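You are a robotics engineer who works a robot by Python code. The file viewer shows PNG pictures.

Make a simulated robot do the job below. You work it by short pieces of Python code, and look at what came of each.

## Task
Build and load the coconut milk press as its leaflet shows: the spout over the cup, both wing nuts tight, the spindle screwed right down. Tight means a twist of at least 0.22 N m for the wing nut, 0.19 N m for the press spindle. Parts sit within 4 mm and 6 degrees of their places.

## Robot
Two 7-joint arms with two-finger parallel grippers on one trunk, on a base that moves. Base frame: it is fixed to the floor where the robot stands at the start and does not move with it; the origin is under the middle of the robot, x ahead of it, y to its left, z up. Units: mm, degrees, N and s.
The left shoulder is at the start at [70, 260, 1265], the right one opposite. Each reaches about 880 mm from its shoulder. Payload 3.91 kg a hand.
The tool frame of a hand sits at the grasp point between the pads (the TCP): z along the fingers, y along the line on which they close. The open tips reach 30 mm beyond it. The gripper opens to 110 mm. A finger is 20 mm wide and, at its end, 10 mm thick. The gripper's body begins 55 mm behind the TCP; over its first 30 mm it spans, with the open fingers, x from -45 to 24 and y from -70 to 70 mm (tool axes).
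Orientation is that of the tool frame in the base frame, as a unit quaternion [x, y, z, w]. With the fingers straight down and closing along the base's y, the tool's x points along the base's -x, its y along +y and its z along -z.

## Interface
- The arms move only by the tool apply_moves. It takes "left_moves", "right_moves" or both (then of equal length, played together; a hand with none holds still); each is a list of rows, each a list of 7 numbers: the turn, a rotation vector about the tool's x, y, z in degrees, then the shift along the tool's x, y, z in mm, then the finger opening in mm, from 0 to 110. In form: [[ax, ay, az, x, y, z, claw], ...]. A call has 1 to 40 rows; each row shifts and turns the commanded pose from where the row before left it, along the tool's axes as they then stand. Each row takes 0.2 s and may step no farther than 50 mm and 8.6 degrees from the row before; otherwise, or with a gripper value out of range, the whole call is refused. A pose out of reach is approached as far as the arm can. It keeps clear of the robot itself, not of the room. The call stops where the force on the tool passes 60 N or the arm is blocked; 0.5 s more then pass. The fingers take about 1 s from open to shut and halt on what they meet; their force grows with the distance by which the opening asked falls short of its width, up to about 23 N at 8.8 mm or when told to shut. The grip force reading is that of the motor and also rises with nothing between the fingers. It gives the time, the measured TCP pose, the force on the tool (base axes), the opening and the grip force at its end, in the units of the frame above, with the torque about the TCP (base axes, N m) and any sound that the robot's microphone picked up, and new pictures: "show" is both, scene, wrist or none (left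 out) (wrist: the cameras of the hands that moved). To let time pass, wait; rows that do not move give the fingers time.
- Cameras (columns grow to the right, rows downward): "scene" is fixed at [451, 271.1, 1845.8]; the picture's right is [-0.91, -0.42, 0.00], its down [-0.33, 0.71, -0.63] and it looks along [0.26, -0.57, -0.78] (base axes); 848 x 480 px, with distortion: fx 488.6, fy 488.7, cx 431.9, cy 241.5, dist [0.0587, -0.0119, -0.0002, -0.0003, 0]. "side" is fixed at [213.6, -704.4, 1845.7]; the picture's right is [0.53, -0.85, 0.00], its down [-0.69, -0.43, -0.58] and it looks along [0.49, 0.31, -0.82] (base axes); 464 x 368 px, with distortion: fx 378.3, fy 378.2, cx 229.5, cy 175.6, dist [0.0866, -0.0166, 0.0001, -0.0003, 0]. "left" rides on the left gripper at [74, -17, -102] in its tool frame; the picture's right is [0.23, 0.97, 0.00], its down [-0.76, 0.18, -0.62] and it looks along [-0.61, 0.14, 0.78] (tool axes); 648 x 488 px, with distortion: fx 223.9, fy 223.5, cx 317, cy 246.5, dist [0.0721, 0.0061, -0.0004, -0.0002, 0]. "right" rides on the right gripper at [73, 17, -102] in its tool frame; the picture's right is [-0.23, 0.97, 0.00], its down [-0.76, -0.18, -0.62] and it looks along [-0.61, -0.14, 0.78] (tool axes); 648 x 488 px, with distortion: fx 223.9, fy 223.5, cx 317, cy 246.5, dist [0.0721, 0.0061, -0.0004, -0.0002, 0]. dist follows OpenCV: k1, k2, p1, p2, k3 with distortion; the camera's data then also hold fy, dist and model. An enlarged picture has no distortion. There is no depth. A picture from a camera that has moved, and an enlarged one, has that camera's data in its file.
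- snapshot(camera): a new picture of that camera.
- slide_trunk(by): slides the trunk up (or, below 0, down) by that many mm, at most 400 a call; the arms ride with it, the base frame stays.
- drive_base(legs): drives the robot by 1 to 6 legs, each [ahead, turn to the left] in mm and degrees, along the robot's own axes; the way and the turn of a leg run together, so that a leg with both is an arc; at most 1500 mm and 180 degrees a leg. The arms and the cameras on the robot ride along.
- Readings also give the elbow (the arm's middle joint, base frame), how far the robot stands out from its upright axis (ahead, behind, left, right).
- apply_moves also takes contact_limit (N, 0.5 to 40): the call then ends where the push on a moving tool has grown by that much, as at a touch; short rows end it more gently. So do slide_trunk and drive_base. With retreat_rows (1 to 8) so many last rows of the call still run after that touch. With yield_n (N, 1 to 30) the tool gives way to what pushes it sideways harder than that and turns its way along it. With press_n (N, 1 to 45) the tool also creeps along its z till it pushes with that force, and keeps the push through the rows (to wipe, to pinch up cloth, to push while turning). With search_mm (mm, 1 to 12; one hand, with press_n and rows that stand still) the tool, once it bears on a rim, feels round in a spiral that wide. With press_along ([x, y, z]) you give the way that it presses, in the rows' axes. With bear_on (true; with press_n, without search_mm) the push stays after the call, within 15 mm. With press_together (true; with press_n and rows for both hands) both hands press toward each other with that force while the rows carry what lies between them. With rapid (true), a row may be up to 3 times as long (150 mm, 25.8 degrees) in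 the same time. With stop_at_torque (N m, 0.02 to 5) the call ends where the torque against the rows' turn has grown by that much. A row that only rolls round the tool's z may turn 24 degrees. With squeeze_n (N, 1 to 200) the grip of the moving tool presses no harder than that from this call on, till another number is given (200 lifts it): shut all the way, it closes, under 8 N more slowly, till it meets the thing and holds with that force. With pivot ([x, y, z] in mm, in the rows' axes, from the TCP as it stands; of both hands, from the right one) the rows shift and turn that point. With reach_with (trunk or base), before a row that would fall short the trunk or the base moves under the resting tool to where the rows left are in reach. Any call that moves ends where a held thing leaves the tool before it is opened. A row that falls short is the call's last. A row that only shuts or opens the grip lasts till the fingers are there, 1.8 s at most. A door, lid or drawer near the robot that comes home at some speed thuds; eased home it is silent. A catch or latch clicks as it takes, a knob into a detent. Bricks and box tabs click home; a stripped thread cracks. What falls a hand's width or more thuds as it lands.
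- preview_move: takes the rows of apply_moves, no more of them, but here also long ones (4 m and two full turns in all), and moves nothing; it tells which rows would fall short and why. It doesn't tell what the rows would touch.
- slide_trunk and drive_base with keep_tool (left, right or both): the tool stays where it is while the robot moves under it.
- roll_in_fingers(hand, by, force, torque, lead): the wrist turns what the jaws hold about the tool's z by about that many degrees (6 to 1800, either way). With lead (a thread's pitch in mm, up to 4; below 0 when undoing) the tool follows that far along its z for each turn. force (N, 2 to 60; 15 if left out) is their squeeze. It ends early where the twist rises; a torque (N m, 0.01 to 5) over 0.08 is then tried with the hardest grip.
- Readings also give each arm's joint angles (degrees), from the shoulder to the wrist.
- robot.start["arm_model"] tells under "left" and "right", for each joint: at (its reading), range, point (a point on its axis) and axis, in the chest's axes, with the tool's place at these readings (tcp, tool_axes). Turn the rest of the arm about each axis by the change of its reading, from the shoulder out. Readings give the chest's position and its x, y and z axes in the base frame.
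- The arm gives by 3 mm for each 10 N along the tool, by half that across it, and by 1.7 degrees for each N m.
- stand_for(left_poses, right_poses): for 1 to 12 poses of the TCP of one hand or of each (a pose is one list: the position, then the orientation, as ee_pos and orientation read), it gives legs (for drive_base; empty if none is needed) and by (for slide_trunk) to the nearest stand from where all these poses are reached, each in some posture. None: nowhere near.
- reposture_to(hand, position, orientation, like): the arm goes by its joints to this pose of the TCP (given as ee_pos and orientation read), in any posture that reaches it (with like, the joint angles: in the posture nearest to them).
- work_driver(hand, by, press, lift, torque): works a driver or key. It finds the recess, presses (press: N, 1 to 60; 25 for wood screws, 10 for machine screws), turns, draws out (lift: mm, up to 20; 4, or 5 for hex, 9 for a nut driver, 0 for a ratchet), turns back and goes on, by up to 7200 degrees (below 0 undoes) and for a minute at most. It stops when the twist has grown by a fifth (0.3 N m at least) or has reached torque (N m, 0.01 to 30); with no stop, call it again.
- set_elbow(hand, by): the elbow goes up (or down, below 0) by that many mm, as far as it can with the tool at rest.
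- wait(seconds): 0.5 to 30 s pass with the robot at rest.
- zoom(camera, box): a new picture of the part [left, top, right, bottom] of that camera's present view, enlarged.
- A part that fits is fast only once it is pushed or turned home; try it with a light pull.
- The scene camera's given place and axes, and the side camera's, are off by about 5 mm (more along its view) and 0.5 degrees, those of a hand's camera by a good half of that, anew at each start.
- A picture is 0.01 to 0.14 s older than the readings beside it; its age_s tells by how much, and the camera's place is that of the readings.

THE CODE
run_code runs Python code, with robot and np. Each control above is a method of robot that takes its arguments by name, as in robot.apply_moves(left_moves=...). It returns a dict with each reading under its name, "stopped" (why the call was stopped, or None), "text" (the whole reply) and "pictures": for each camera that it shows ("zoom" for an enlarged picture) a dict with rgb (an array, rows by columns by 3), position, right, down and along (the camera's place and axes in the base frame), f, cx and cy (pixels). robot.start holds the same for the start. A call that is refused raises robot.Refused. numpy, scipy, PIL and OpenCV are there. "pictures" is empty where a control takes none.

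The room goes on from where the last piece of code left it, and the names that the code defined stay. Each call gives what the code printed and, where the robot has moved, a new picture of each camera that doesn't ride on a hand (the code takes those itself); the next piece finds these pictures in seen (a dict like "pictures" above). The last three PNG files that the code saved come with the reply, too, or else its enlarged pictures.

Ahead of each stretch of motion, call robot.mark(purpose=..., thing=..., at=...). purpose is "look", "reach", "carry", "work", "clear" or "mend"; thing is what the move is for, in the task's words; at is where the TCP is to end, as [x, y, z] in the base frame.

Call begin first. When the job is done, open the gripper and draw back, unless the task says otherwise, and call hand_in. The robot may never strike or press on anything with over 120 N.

Request:
begin()

```text
The code runs in /workdir/runs/start0.
time: 0.0
left_ee_pos: [317.1, -14.1, 1159.4]
left_orientation: [0.001, 1.0, 0.0, 0.0]
left_contact_force: [0.2, 1.0, 0.6]
left_moment: [-0.03, -0.01, -0.01]
left_opening: 109.8
left_finger_force: 0.1
left_joint angles: [126.5, -2.0, -91.7, 123.7, -65.5, 28.0, -138.6]
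left_elbow: [375.9, 218.4, 1486.8]
right_ee_pos: [319.4, -455.3, 1221.6]
right_orientation: [0.0, 1.0, 0.0, 0.0]
right_contact_force: [0.6, -0.3, -0.5]
right_moment: [0.01, -0.02, 0.0]
right_opening: 110.1
right_finger_force: 0.0
right_joint angles: [3.4, 130.4, 10.4, 130.4, -69.8, 38.3, 140.1]
right_elbow: [84.5, -545.1, 1517.4]
trunk travel left (down, up): [-775.0, 165.0]
robot x, y, heading: [2.7, 0.0, -0.0]
stands out: [457.0, 284.0, 323.0, 628.0]
chest position: [1.5, -0.7, 1264.9]
chest axes: [[1.0, 0.0, -0.0001], [0.0, 1.0, 0.0002], [0.0001, -0.0002, 1.0]]
at 0 s; pictures: scene, side
```

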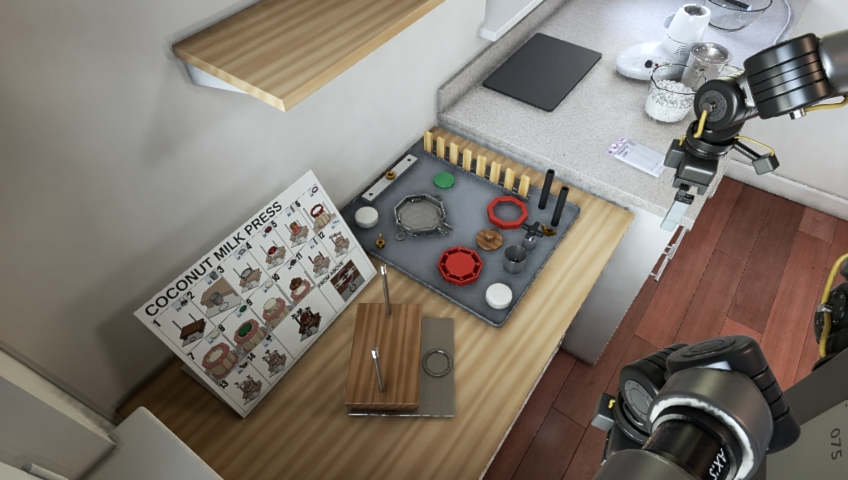

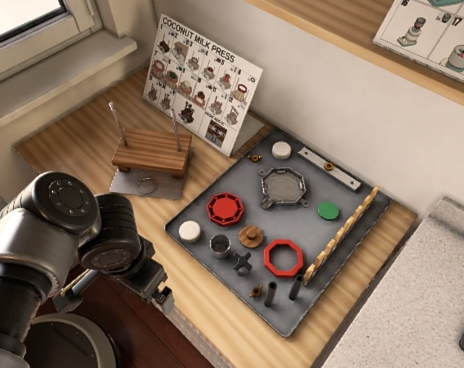

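```python
from PIL import Image
import json
def show(p,name):
    Image.fromarray(np.asarray(p['rgb']).astype(np.uint8)).save(name)
print(robot.start.keys())
r=robot.zoom(camera='scene',box=[130,165,390,425])
print({k:v for k,v in r['pictures']['zoom'].items() if k!='rgb'}, r['pictures']['zoom']['rgb'].shape)
show(r['pictures']['zoom'],'a.png')
r=robot.zoom(camera='side',box=[130,5,280,165])
show(r['pictures']['zoom'],'b.png')
r=robot.zoom(camera='scene',box=[335,120,595,335])
show(r['pictures']['zoom'],'c.png')
print(robot.start['arm_model'])
```

```text
dict_keys(['stopped', 'text', 'time', 'left_ee_pos', 'left_orientation', 'left_contact_force', 'left_moment', 'left_opening', 'left_finger_force', 'left_joint angles', 'left_elbow', 'right_ee_pos', 'right_orientation', 'right_contact_force', 'right_moment', 'right_opening', 'right_finger_force', 'right_joint angles', 'right_elbow', 'trunk travel left (down, up)', 'robot x, y, heading', 'stands out', 'chest position', 'chest axes', 'pictures', 'arm_model'])
{'position': array([ 451. ,  271.1, 1845.8]), 'right': array([-0.906 , -0.4233,  0.    ]), 'down': array([-0.3303,  0.7069, -0.6255]), 'along': array([ 0.2648, -0.5667, -0.7802]), 'f': 911.4, 'cx': 738.4, 'cy': 142.4, 'age_s': 0.123} (482, 848, 3)
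{'left': {'at': [126.46, -1.95, -91.72, 123.72, -65.47, 27.98, -138.65], 'range': [[-66.0, 170.0], [-23.0, 147.0], [-147.0, 147.0], [2.0, 144.0], [-84.0, 84.0], [-115.0, 115.0], [-172.0, 172.0]], 'point': [[69.9, 188.1, 0.0], [69.9, 260.4, 0.0], [161.1, 256.6, 67.5], [373.7, 216.6, 223.4], [288.9, 10.1, 152.9], [316.2, -14.0, 84.5], [316.2, -14.0, 29.5]], 'axis': [[0.0, -1.0, 0.0002], [-0.5943, 0.0002, 0.8042], [-0.8038, 0.0339, -0.594], [0.5949, 0.0298, -0.8033], [-0.6632, 0.5828, -0.4696], [0.6601, 0.7512, -0.0001], [-0.0002, 0.0003, 1.0]], 'slides': [False, False, False, False, False, False, False], 'tcp': [316.3, -14.0, -105.5], 'tool_axes': [[-1.0, -0.0007, -0.0002], [-0.0007, 1.0, -0.0003], [0.0002, -0.0003, -1.0]]}, 'right': {'at': [3.4, 130.42, 10.45, 130.4, -69.85, 38.32, 140.08], 'range': [[-66.0, 170.0], [-23.0, 147.0], [-147.0, 147.0], [2.0, 144.0], [-84.0, 84.0], [-115.0, 115.0], [-172.0, 172.0]], 'point': [[69.9, -187.5, 0.1], [69.9, -259.9, 0.1], [65.5, -346.3, 73.6], [85.5, -544.2, 251.2], [281.9, -424.6, 207.7], [318.8, -455.4, 146.9], [318.8, -455.4, 91.9]], 'axis': [[0.0, -1.0, 0.0002], [-0.9982, 0.0, -0.0594], [-0.0385, -0.7611, 0.6474], [-0.2255, 0.6378, 0.7364], [0.6016, -0.5034, 0.6202], [0.6417, 0.767, 0.0], [0.0002, -0.0001, -1.0]], 'slides': [False, False, False, False, False, False, False], 'tcp': [318.9, -455.4, -43.1], 'tool_axes': [[-1.0, 0.0, -0.0002], [0.0, 1.0, -0.0001], [0.0002, -0.0001, -1.0]]}}
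at 0 s; pictures: a.png, b.png, c.png
```

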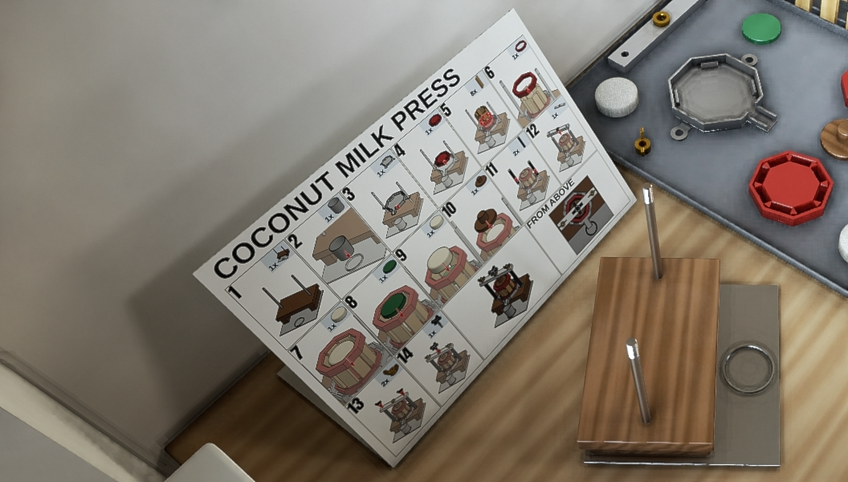

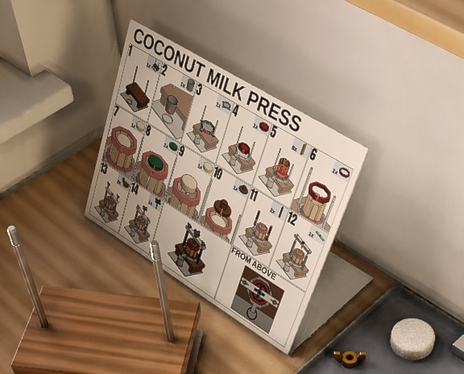

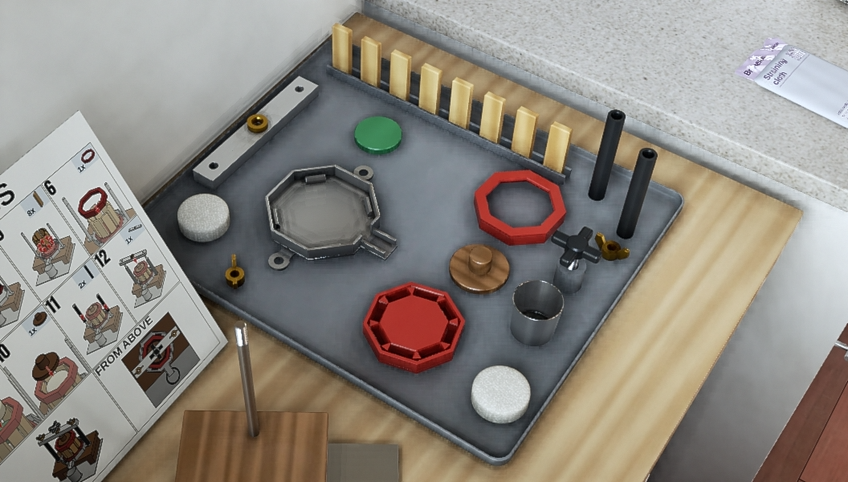

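```python
import cv2
def ray(p,u,v):
    d=np.array(p['along'])+np.array(p['right'])*(u-p['cx'])/p['f']+np.array(p['down'])*(v-p['cy'])/p['f']
    return np.array(p['position'],float),d/np.linalg.norm(d)
def proj(p,X):
    X=np.asarray(X,float)-np.array(p['position'])
    z=X@np.array(p['along'])
    return np.stack([p['cx']+p['f']*(X@np.array(p['right']))/z,p['cy']+p['f']*(X@np.array(p['down']))/z],-1)
def onz(p,u,v,z):
    o,d=ray(p,u,v); return o+d*(z-o[2])/d[2]
def tri(*rs):
    A=np.zeros((3,3));b=np.zeros(3)
    for o,d in rs:
        M=np.eye(3)-np.outer(d,d);A+=M;b+=M@o
    X=np.linalg.solve(A,b)
    return X,[float(np.linalg.norm(np.cross(X-o,d))) for o,d in rs]
def Z(cam,box):
    return robot.zoom(camera=cam,box=[float(b) for b in box])['pictures']['zoom']
def mosaic(cam,box,S=6):
    # one big undistorted picture
    W,H={'scene':(848,480),'side':(464,368)}.get(cam,(648,488))
    w,h=W/S,H/S
    tiles=[]
    nx=int(np.ceil((box[2]-box[0]-w)/(w*0.8)))+1; ny=int(np.ceil((box[3]-box[1]-h)/(h*0.8)))+1
    for x in np.linspace(box[0],max(box[0],box[2]-w),max(nx,1)):
        for y in np.linspace(box[1],max(box[1],box[3]-h),max(ny,1)):
            tiles.append(Z(cam,[x,y,x+w,y+h]))
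    f=np.median([t['f'] for t in tiles])
    ext=np.array([[(0-t['cx'])/t['f'],(0-t['cy'])/t['f'],(t['rgb'].shape[1]-t['cx'])/t['f'],(t['rgb'].shape[0]-t['cy'])/t['f']] for t in tiles])
    x0,y0=ext[:,0].min(),ext[:,1].min();x1,y1=ext[:,2].max(),ext[:,3].max()
    OW,OH=int((x1-x0)*f),int((y1-y0)*f)
    acc=np.zeros((OH,OW,3));wt=np.zeros((OH,OW))
    cx,cy=-x0*f,-y0*f
    for t in tiles:
        s=f/t['f'];M=np.array([[s,0,cx-s*t['cx']],[0,s,cy-s*t['cy']]])
        hh,ww=t['rgb'].shape[:2]
        m=np.minimum(np.minimum(np.arange(hh),np.arange(hh)[::-1])[:,None],np.minimum(np.arange(ww),np.arange(ww)[::-1])[None]).astype(np.float32)**2
        mm=cv2.warpAffine(m,M,(OW,OH))
        acc+=cv2.warpAffine(np.asarray(t['rgb']).astype(np.float32),M,(OW,OH),flags=cv2.INTER_CUBIC,borderMode=cv2.BORDER_REPLICATE)*mm[...,None];wt+=mm
    p=dict(tiles[0]);p.update(rgb=np.clip(acc/np.maximum(wt,1e-6)[...,None],0,255).astype(np.uint8),f=f,cx=cx,cy=cy)
    return p
ML=mosaic('scene',[125,160,390,425])
print(ML['rgb'].shape,ML['f'],ML['cx'],ML['cy'])
pa=dict(ML);pa.update(f=911.4,cx=738.4,cy=142.4)
cs=[(194,272),(513,8),(637,202),(394,467)]
src=np.float32([[ (u-738.4)/911.4*ML['f']+ML['cx'],(v-142.4)/911.4*ML['f']+ML['cy']] for u,v in cs])
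Wd,Hd=2400,1700
Hm=cv2.getPerspectiveTransform(src,np.float32([[0,0],[Wd,0],[Wd,Hd],[0,Hd]]))
fl=cv2.warpPerspective(ML['rgb'],Hm,(Wd,Hd),flags=cv2.INTER_CUBIC)
Image.fromarray(fl[180:1220,:1250]).save('a.png');Image.fromarray(fl[180:1220,1150:]).save('b.png');Image.fromarray(cv2.resize(fl[1120:],None,fx=0.8,fy=0.8)).save('c.png')
```

```text
(1590, 1576, 3) 2952.2 1826.3719844882817 491.1495509540109
at 0 s; pictures: a.png, b.png, c.png
```

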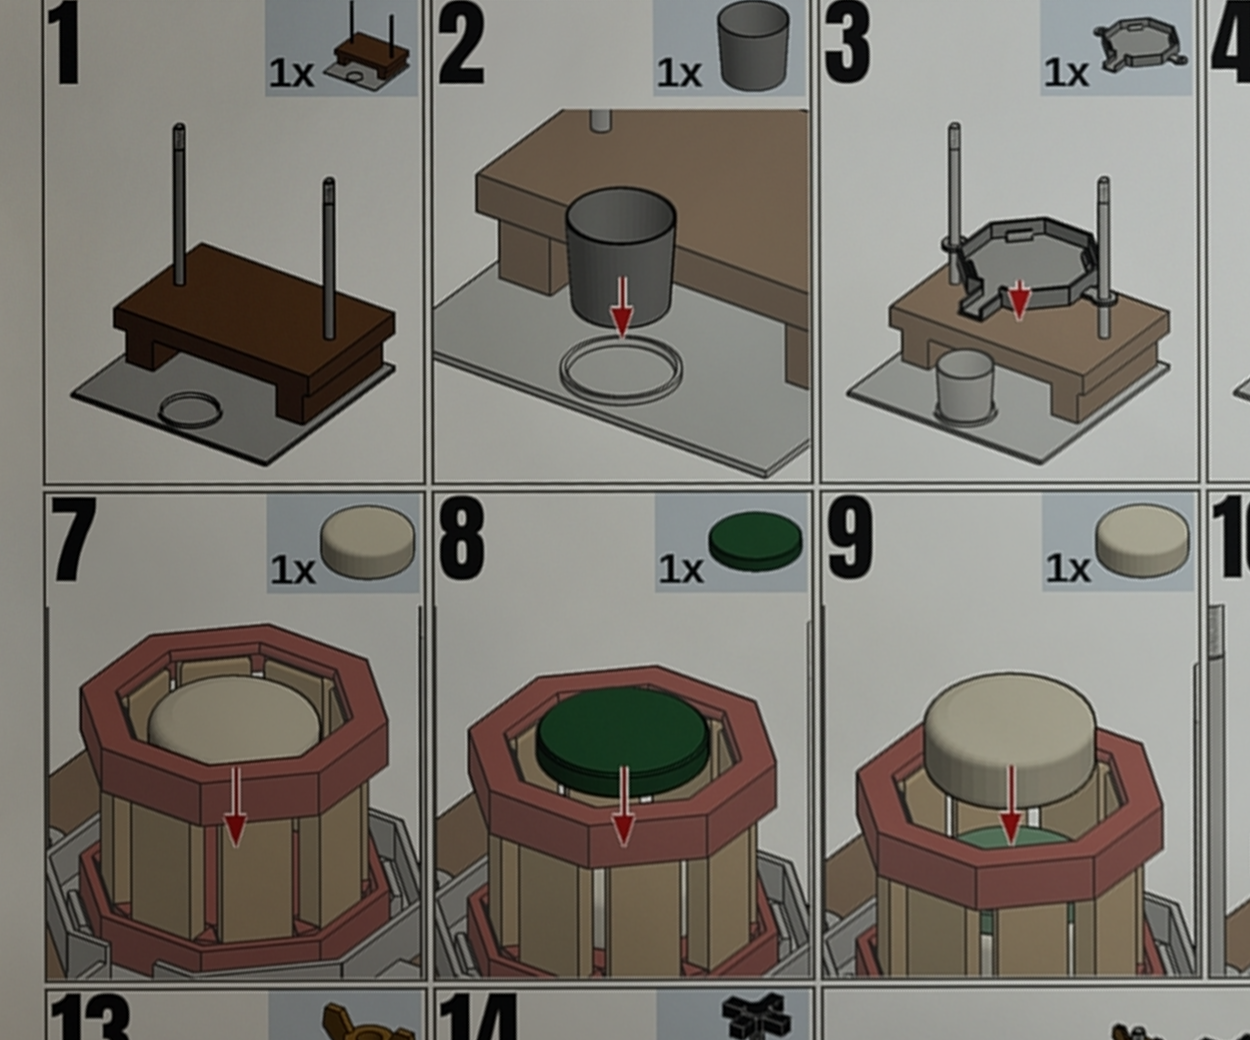

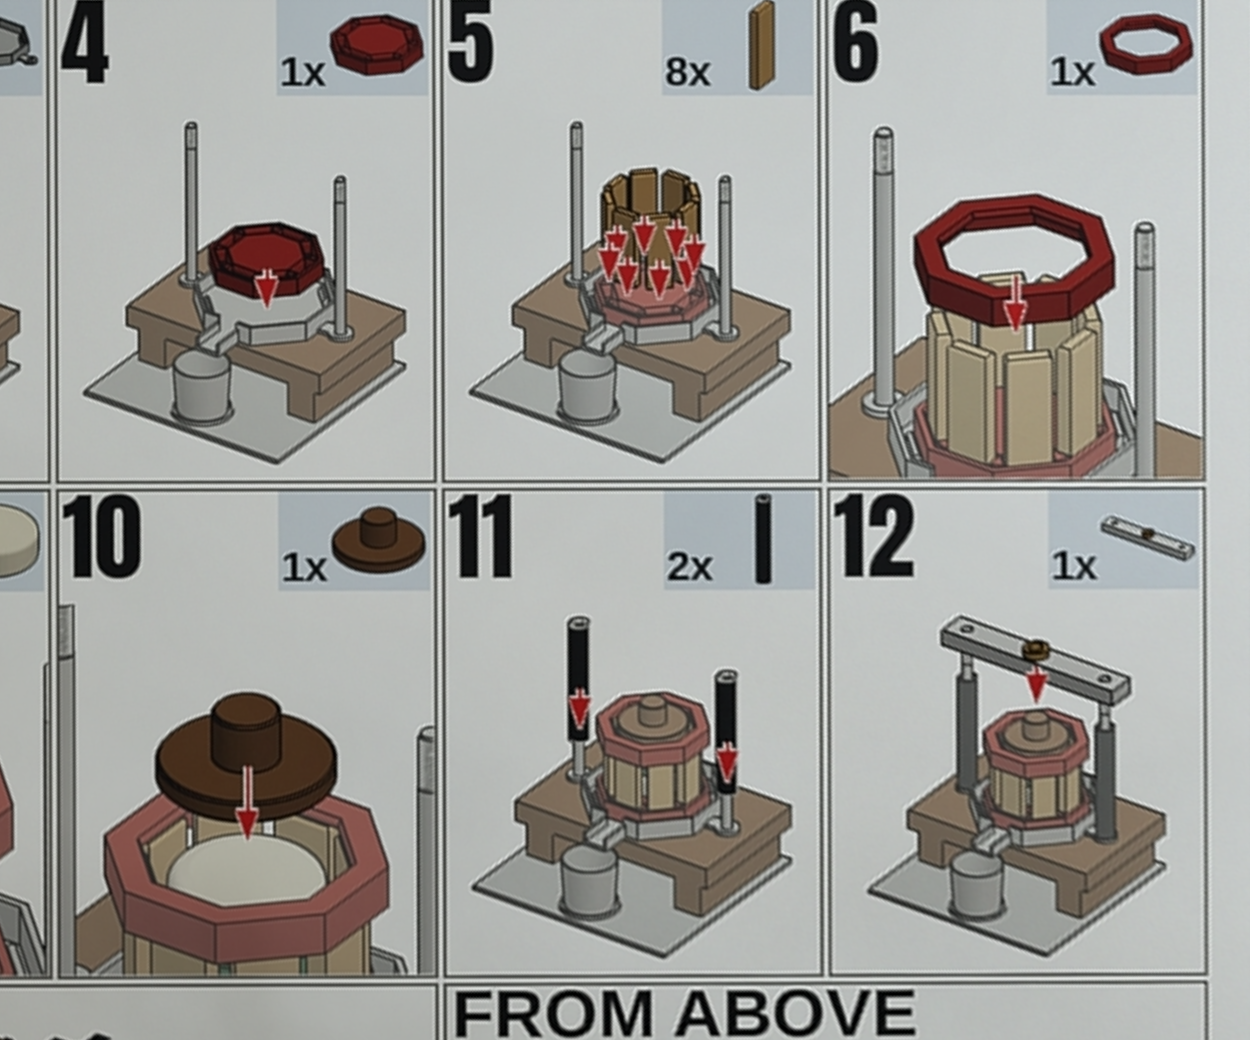

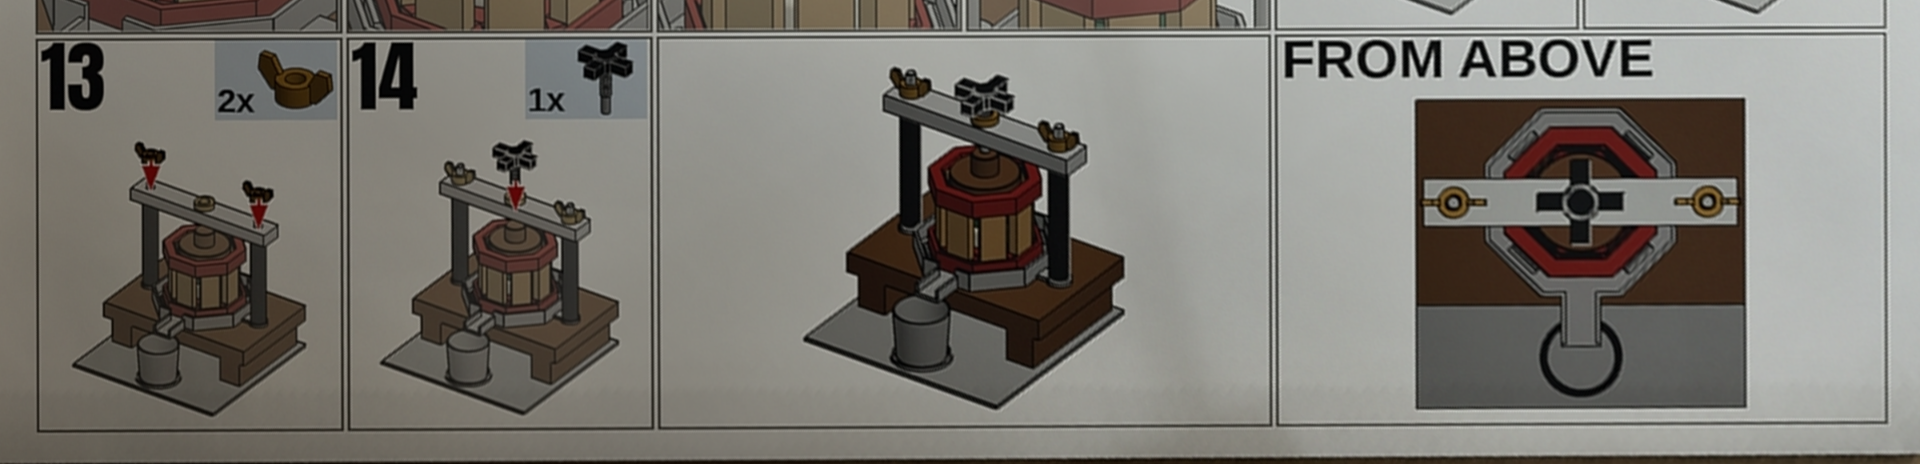

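```python
MS=mosaic('scene',[325,115,600,430])
MD=mosaic('side',[95,90,400,345])
print(MS['rgb'].shape,MS['f'],MS['cx'],MS['cy']);print(MD['rgb'].shape,MD['f'],MD['cx'],MD['cy'])
show(MS,'a.png');show(MD,'b.png')
MS0,MD0=MS,MD
```

```text
(1887, 1647, 3) 2940.0 641.0 759.4783082476333
(1538, 1826, 3) 2293.6 806.9282848849803 520.6486134342812
at 0 s; pictures: a.png, b.png
```

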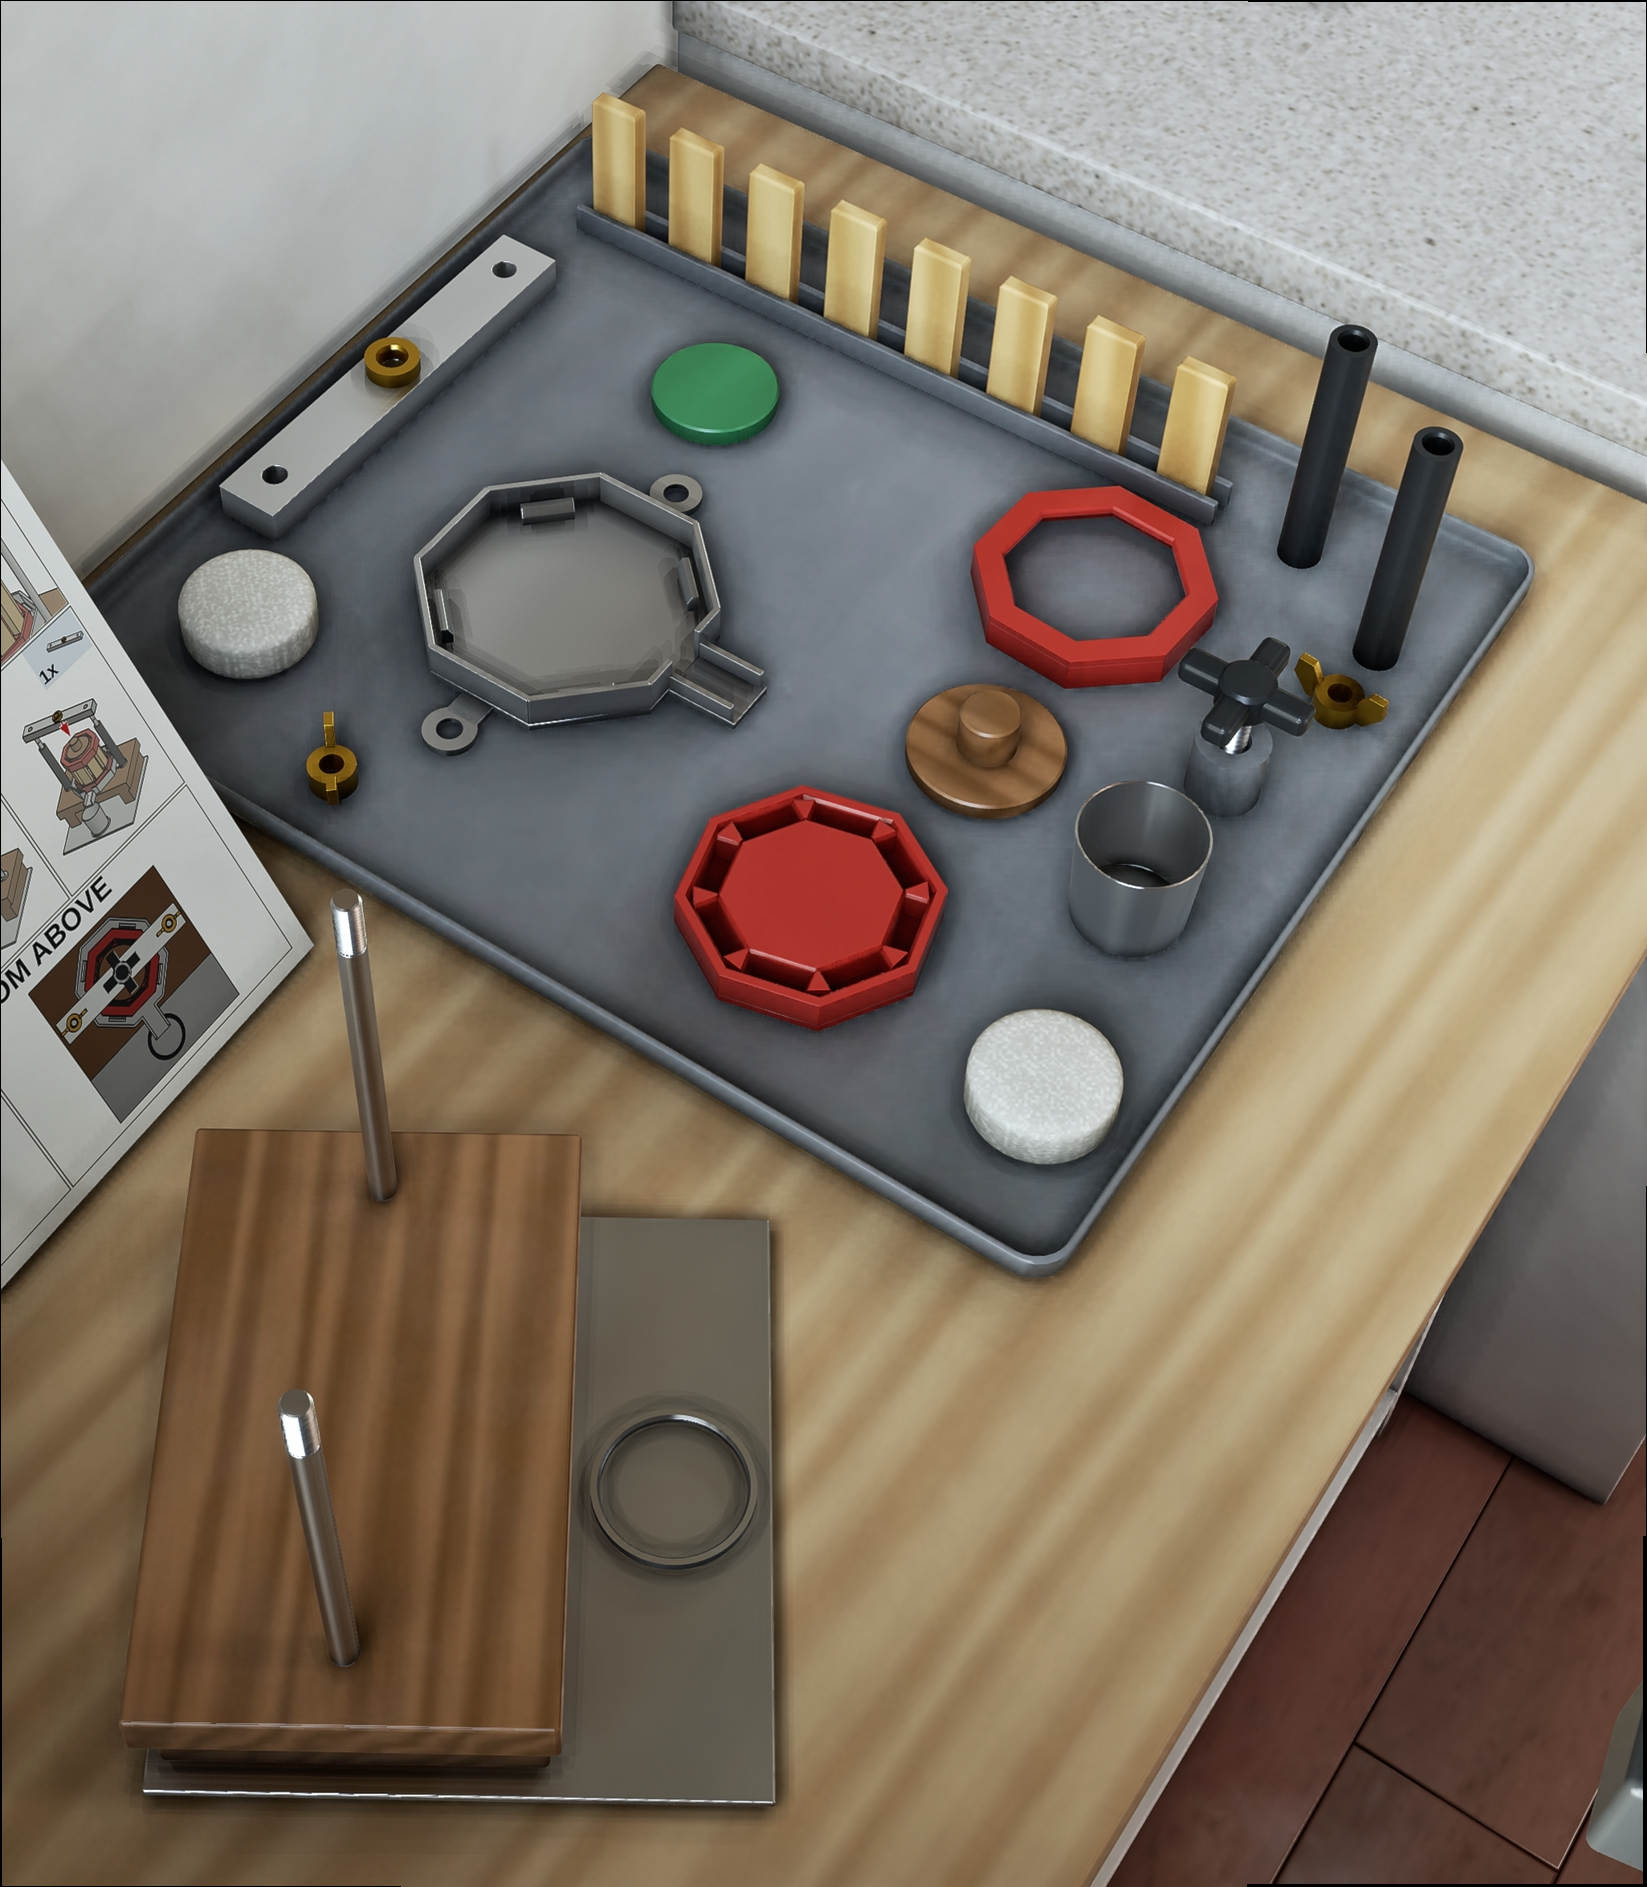

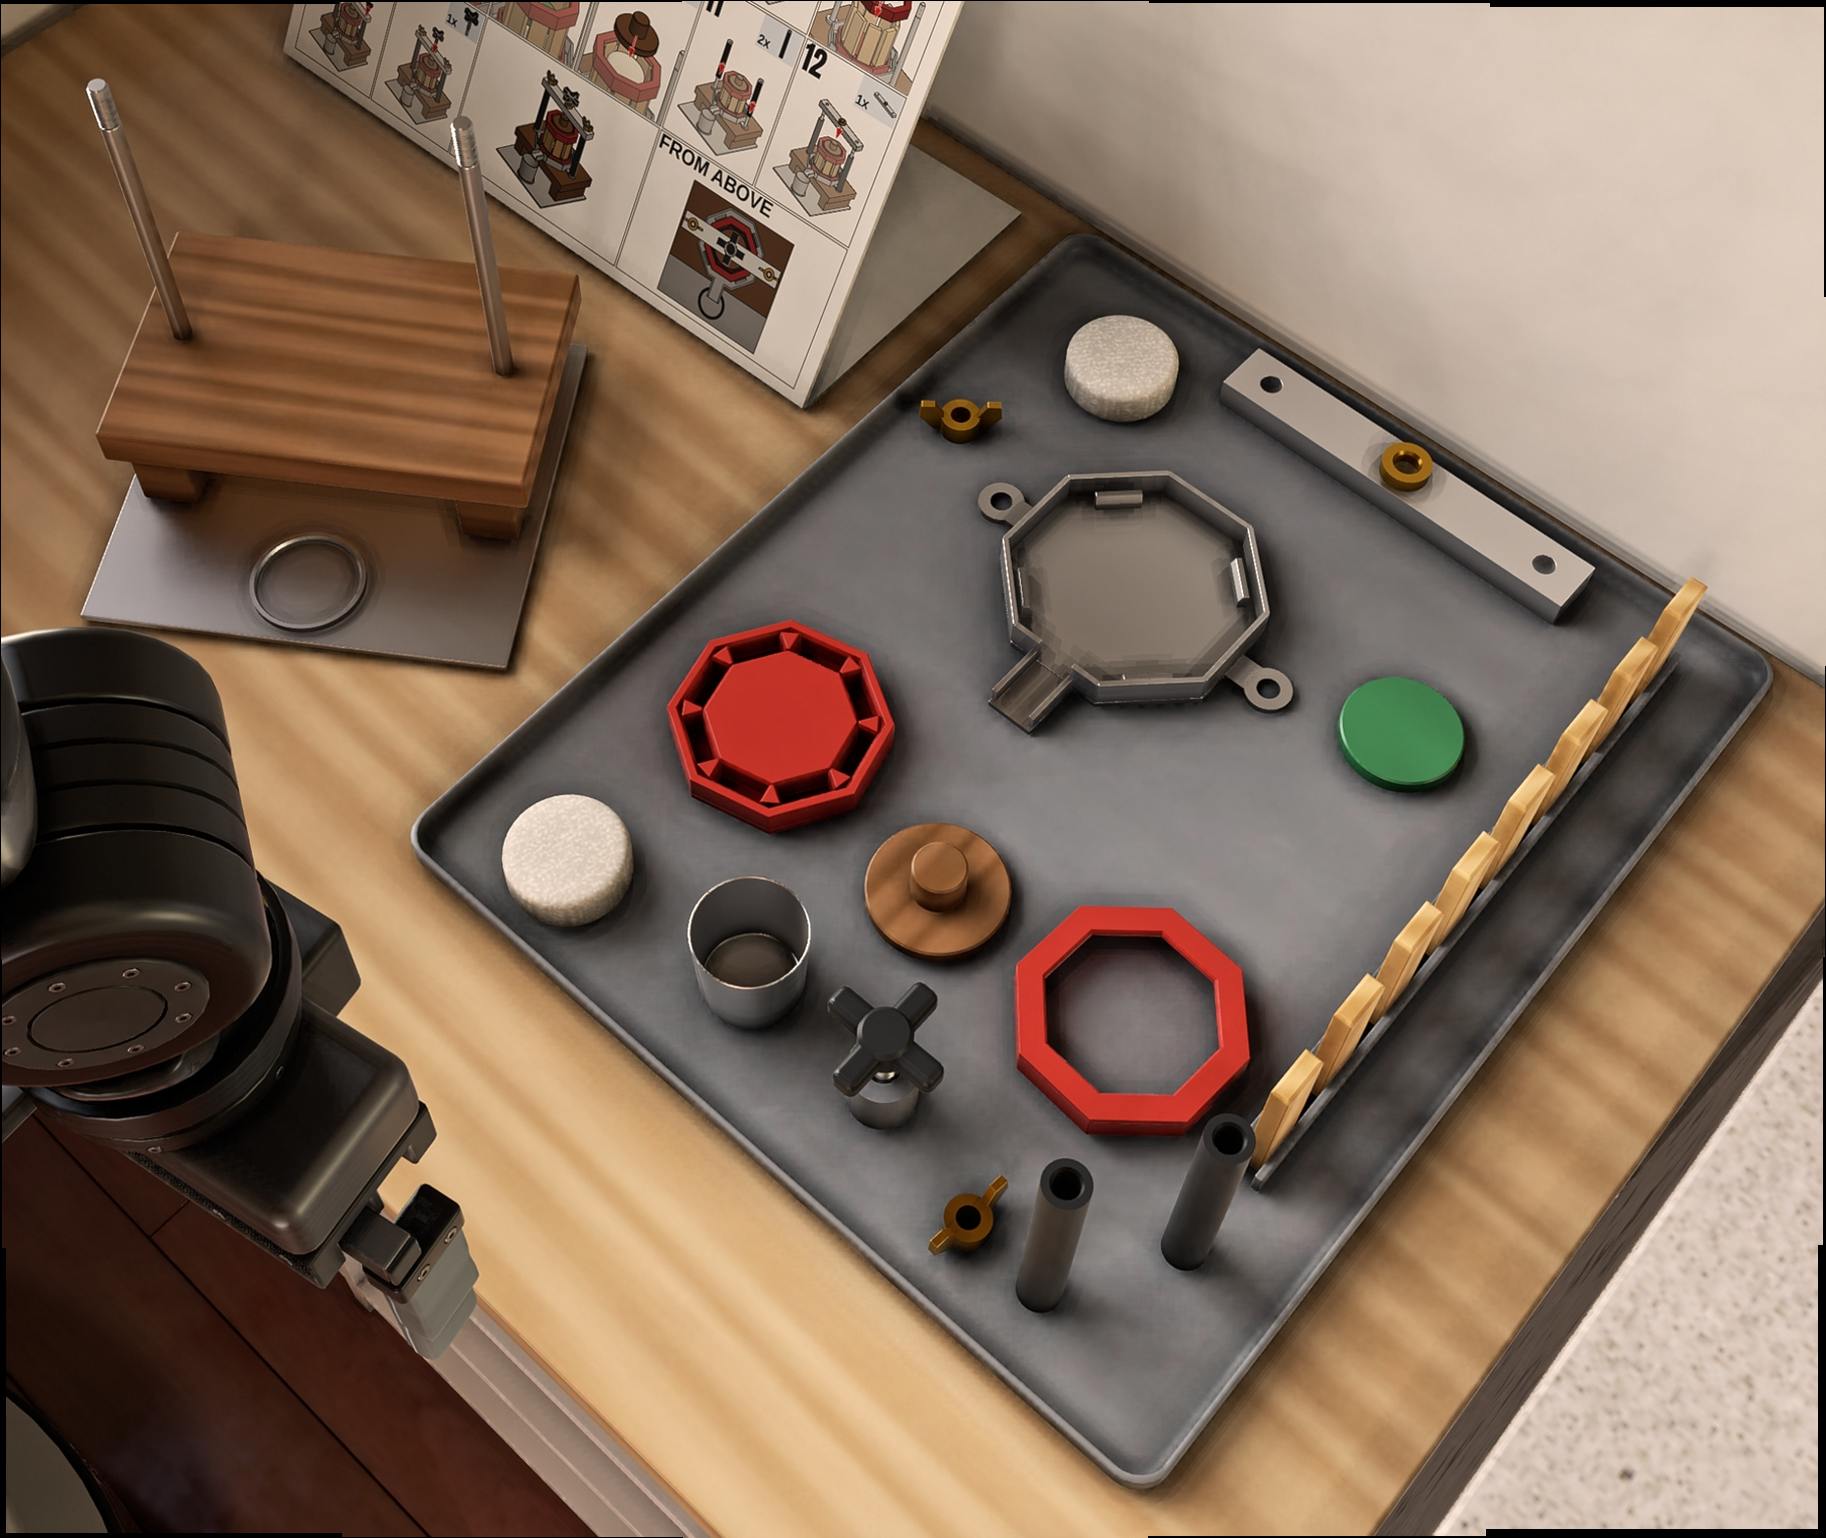

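```python
np.set_printoptions(precision=2,suppress=True,linewidth=160)
C0={
'rodL_top':((296,1402),(97,87)),
'rodR_top':((345,900),(461,124)),
'bar_hL':((274,474),(1271,384)),
'bar_hR':((504,269),(1544,564)),
'bar_nut':((392,355),(1407,461)),
'earL':((449,728),(1001,500)),
'earR':((676,492),(1268,688)),
'green':((715,387),(1402,729)),
'cakeA':((248,600),(1122,358)),
'cakeB':((1045,1072),(567,850)),
'nutA':((331,764),(960,414)),
'nutB':((1339,692),(968,1217)),
'slvA':((1354,339),(1229,1137)),
'slvB':((1439,442),(1066,1183)),
'knob':((990,712),(939,866)),
'cup':((1144,834),(749,930)),
'spin':((1249,680),(883,1031)),
'floor':((811,892),(781,716)),
'hoop':((1095,569),(1133,1013)),
'ring':((674,1487),(308,580)),
'plate_c1':((774,1802),(82,612)),
'plate_c2':((768,1219),(507,667)),
'top_c1':((560,1730),(97,433)),
'top_c2':((580,1136),(526,478)),
'top_c3':((197,1130),(579,277)),
'top_c4':((122,1722),(177,233)),
'bar_c1':((221,487),(1260,349)),
'bar_c2':((272,515),(1223,384)),
'bar_c3':((555,261),(1559,606)),
'bar_c4':((504,235),(1594,569)),
'st1':((1207,369),(1301,1074)),
'st8':((619,103),(1689,597)),
}
for k,(a,b) in C0.items():
    X,e=tri(ray(MS,*a),ray(MD,*b));print(k,X,np.round(e,1))
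pl=robot.snapshot(camera='left')['pictures']['left'];pr=robot.snapshot(camera='right')['pictures']['right']
print({k:v for k,v in pr.items() if k!='rgb'})
show(pl,'a.png');show(pr,'b.png')
```

```text
rodL_top [ 692.13  -22.62 1101.58] [1.5 1.5]
rodR_top [ 761.62 -178.25 1101.98] [1.7 1.7]
bar_hL [ 998.4  -508.28  881.72] [1.8 1.8]
bar_hR [ 965.75 -676.09  881.73] [1.6 1.6]
bar_nut [ 981.75 -591.96  890.8 ] [1.5 1.5]
earL [ 863.35 -418.98  868.09] [1.5 1.5]
earR [ 833.25 -587.42  868.38] [1.6 1.6]
green [ 843.49 -653.4   873.15] [1.3 1.3]
cakeA [ 968.57 -433.35  885.89] [1.7 1.7]
cakeB [ 569.05 -351.37  886.35] [1.2 1.2]
nutA [ 896.1  -374.95  875.81] [1.6 1.6]
nutB [ 522.11 -593.44  876.22] [1.5 1.5]
slvA [ 563.44 -676.18  995.85] [1.2 1.2]
slvB [ 514.82 -632.02  995.95] [1.3 1.3]
knob [ 650.14 -503.86  895.02] [1.6 1.6]
cup [ 568.27 -453.22  916.96] [1.1 1.1]
spin [ 552.6  -531.    935.77] [1.4 1.4]
floor [ 685.2  -395.52  881.31] [1.5 1.5]
hoop [ 639.68 -611.07  881.98] [2. 2.]
ring [ 630.6  -143.08  868.24] [1.2 1.2]
plate_c1 [554.84 -56.63 865.62] [0.5 0.5]
plate_c2 [ 644.25 -258.71  864.58] [1.3 1.3]
top_c1 [618.96 -28.85 925.12] [0.7 0.7]
top_c2 [ 709.52 -229.01  925.59] [0.4 0.4]
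top_c3 [ 836.16 -172.9   922.23] [1.8 1.8]
top_c4 [745.5   27.81 924.01] [1.7 1.7]
bar_c1 [1017.61 -492.42  880.37] [1.1 1.1]
bar_c2 [ 986.58 -486.18  880.38] [2.4 2.4]
bar_c3 [ 945.97 -691.96  881.46] [1.7 1.7]
bar_c4 [ 977.08 -698.73  880.98] [1.8 1.8]
st1 [ 623.77 -687.72  944.58] [0.8 0.8]
st8 [ 935.27 -742.68  944.44] [1.5 1.5]
{'position': array([ 245. , -439.2, 1324.5]), 'right': array([0.23, 0.97, 0.  ]), 'down': array([ 0.76, -0.18,  0.62]), 'along': array([ 0.61, -0.14, -0.78]), 'f': 223.9, 'cx': 317.0, 'cy': 246.5, 'fy': 223.5, 'dist': array([ 0.07,  0.01, -0.  , -0.  ,  0.  ]), 'model': 'radial', 'age_s': 0.018}
at 0 s; pictures: a.png, b.png
```

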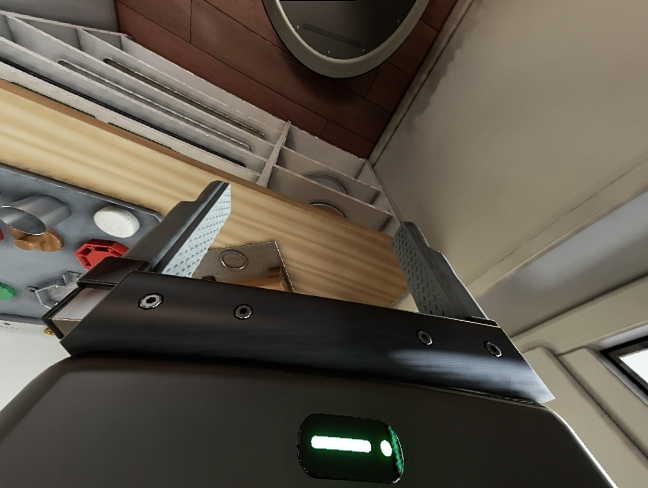

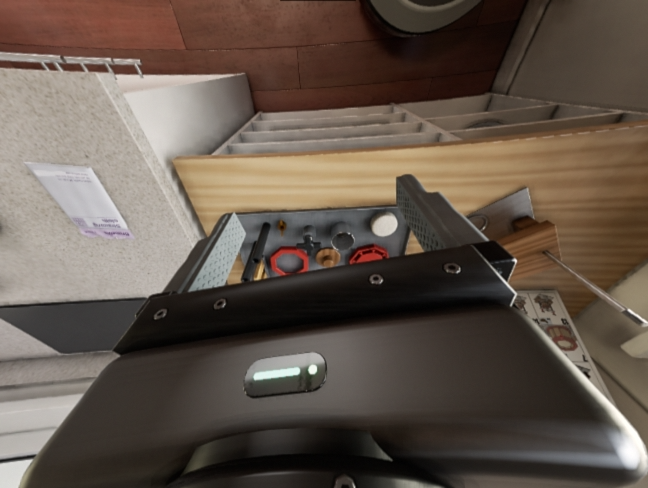

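```python
a=Z('side',[344,0,464,95]);show(a,'a.png')
GS=mosaic('scene',[640,50,800,245]);show(GS,'b.png')
FS=Z('scene',[0,0,848,480]);FD=Z('side',[0,0,464,368])
print(FS['f'],FS['cx'],FS['cy'],FS['rgb'].shape,FD['f'],FD['cx'],FD['cy'],FD['rgb'].shape)
im=np.zeros((max(FS['rgb'].shape[0],FD['rgb'].shape[0]),FS['rgb'].shape[1]+FD['rgb'].shape[1],3),np.uint8)
im[:FS['rgb'].shape[0],:FS['rgb'].shape[1]]=FS['rgb'];im[:FD['rgb'].shape[0],FS['rgb'].shape[1]:]=FD['rgb']
Image.fromarray(im).save('c.png')
for uv in [(1090,1885),(1640,965)]: print('front edge',onz(MS,*uv,861))
for uv in [(657,66),(1640,505)]: print('right edge',onz(MS,*uv,861))
for uv in [(920,115),(1822,680)]: print('back edge',onz(MD,*uv,861))
print('leaflet corner',onz(MS,313,946,861),onz(MD,806,407,861),onz(MD,287,56,861))
print(GS['f'],GS['cx'],GS['cy'])
```

```text
497.0 427.5 242.3 (482, 848, 3) 389.1 229.4 179.2 (374, 464, 3)
front edge [450.99 -77.29 861.  ]
front edge [ 371.94 -519.11  861.  ]
right edge [ 976.79 -874.16  861.  ]
right edge [ 431.38 -775.64  861.  ]
back edge [1088.48 -236.75  861.  ]
back edge [ 987.4  -819.31  861.  ]
leaflet corner [ 865.3 -299.   861. ] [ 864.34 -296.49  861.  ] [926.45 117.2  861.  ]
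2961.05 -1225.7006442993882 1139.6742652281262
at 0 s; pictures: a.png, b.png, c.png
```

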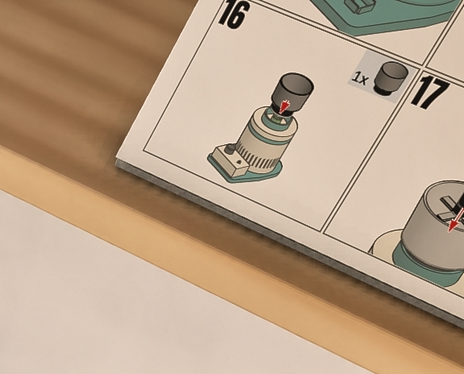

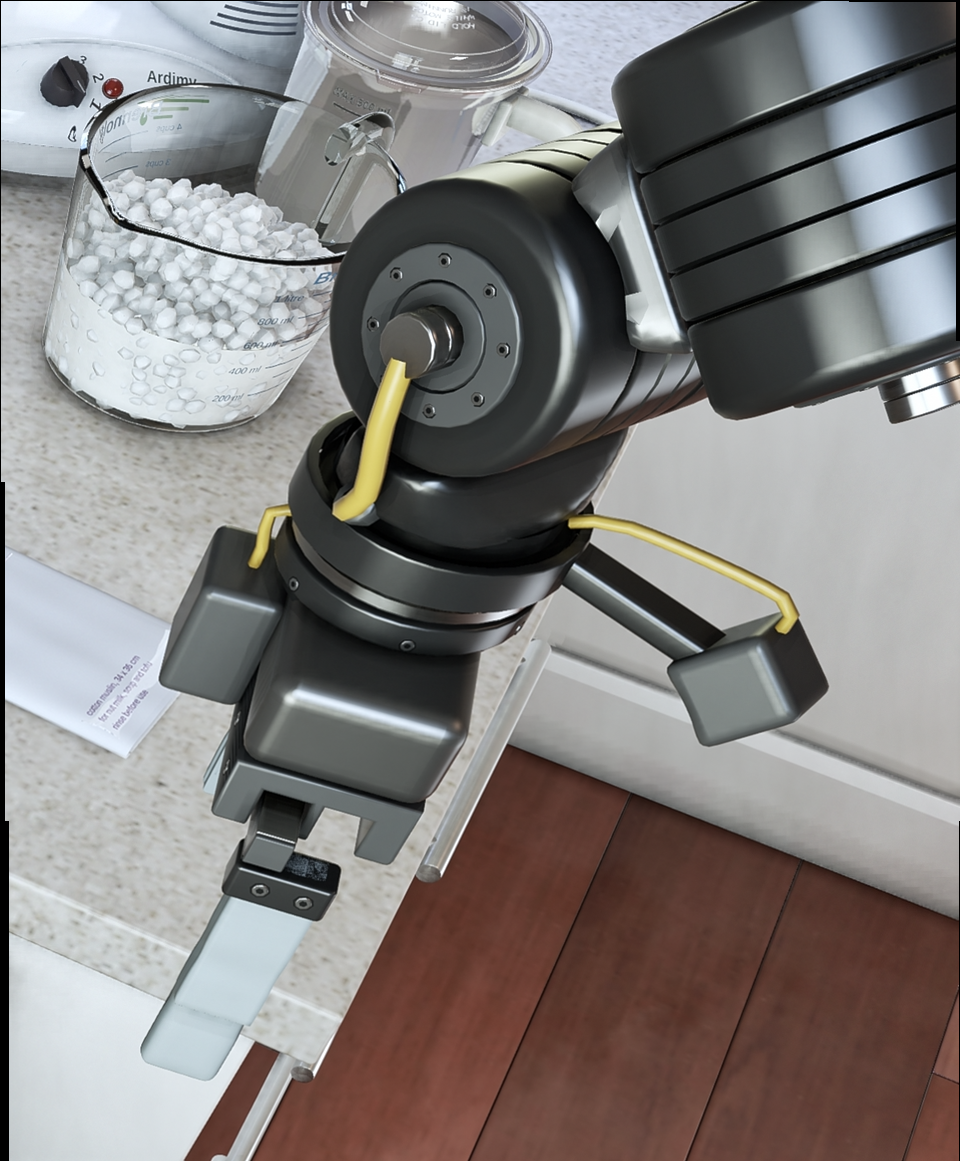

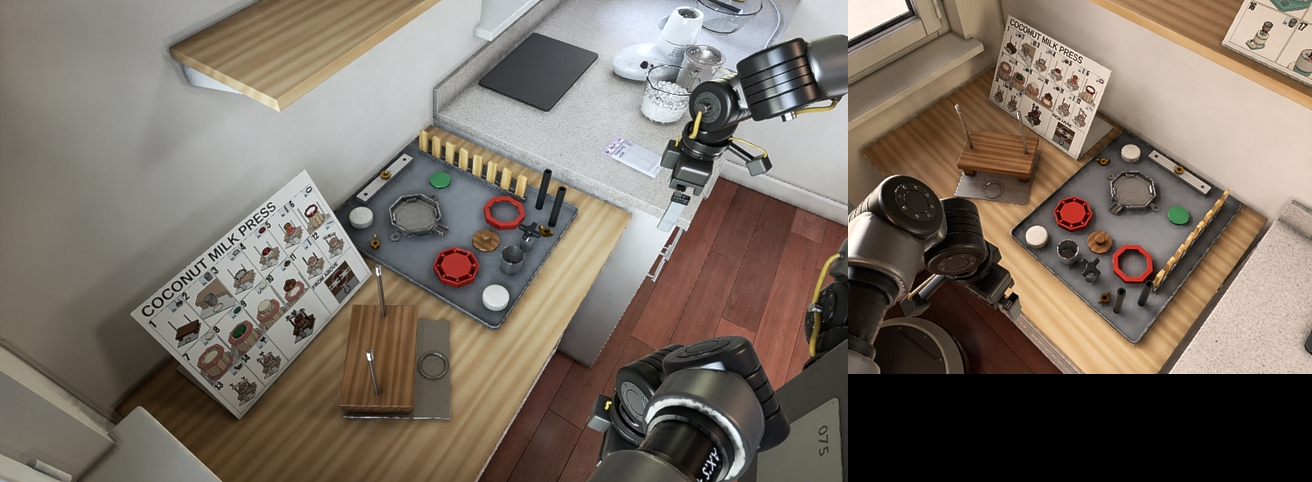

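```python
from scipy.spatial.transform import Rotation as Ro
from scipy.optimize import least_squares
th=np.radians(-10.1);TU=np.array([np.cos(th),np.sin(th),0]);TV=np.array([-np.sin(th),np.cos(th),0])
def uv_(X): return np.array([X@TU,X@TV,X[2]])
def onplane(p,u,v,n,c):
    o,d=ray(p,u,v);return o+d*(c-o@n)/(d@n)
wall=np.array([1088.5,-236.75,0])@TU+5
print('wall u',wall,'front u',np.array([451,-77.3,0])@TU,np.array([371.9,-519.1,0])@TU)
S1=onplane(FS,170,47,TU,wall);print(S1,uv_(S1))
for q in [(278,98),(436,0)]:
    X=onz(FS,*q,S1[2]);print(X,uv_(X))
X=onplane(FS,280,111,TU,uv_(onz(FS,278,98,S1[2]))[0]);print('under',X)
for q in [(1312-848,88),(1105-848,0)]:
    X=onz(FD,*q,S1[2]);print('side',X,uv_(X))
print('leaflet top corners',tri(ray(FS,305,170),ray(FD,1111-848,70)),tri(ray(FS,131,314),ray(FD,1008-848,15)))
print('counter',tri(ray(FS,433,115),ray(FD,1299-848,203)))
print('sill',tri(ray(FS,139,406),ray(FD,984-848,45)))
for k in ['bar_hL','bar_nut','bar_hR','cakeA','st8','st1','rodL_top','rodR_top','nutB','slvB']:
    print(k,uv_(tri(ray(MS,*C0[k][0]),ray(MD,*C0[k][1]))[0]))
GD=mosaic('side',[0,160,190,330]);show(GD,'a.png')
print(GD['f'],GD['cx'],GD['cy'])
```

```text
wall u 1118.1497838044522 front u 457.5667820953815 457.1696001468435
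[1100.35 -198.75 1444.16] [1118.15   -2.71 1444.16]
[ 875.88 -161.42 1444.16] [ 890.61   -5.31 1444.16]
[ 797.77 -505.19 1444.16] [ 874.   -357.45 1444.16]
under [ 876.32 -158.93 1424.58]
side [ 783.7  -765.63 1444.16] [ 905.82 -616.33 1444.16]
side [ 826.75 -381.37 1444.16] [ 880.82 -230.48 1444.16]
leaflet top corners (array([1009.47, -317.62, 1127.92]), [0.00533706424064448, 0.0053370642410035096]) (array([1074.2 ,   96.5 , 1126.46]), [2.2462963425615925, 2.2462963425614664])
counter (array([1007.2 , -919.73,  892.41]), [32.085234153757426, 32.085234153757675])
sill (array([1034.65,  195.79,  999.09]), [1.5143399820710544, 1.5143399820707013])
bar_hL [1072.06 -325.32  881.72]
bar_nut [1070.35 -410.62  890.8 ]
bar_hR [1069.35 -496.25  881.73]
cakeA [1029.55 -256.77  885.89]
st8 [1051.02 -567.15  944.44]
st1 [ 734.71 -567.67  944.58]
rodL_top [ 685.37   99.1  1101.58]
rodR_top [ 781.08  -41.92 1101.98]
nutB [ 618.09 -492.68  876.22]
slvB [ 617.67 -531.95  995.95]
2322.5 1375.4611650485438 96.39612790950622
at 0 s; pictures: a.png
```

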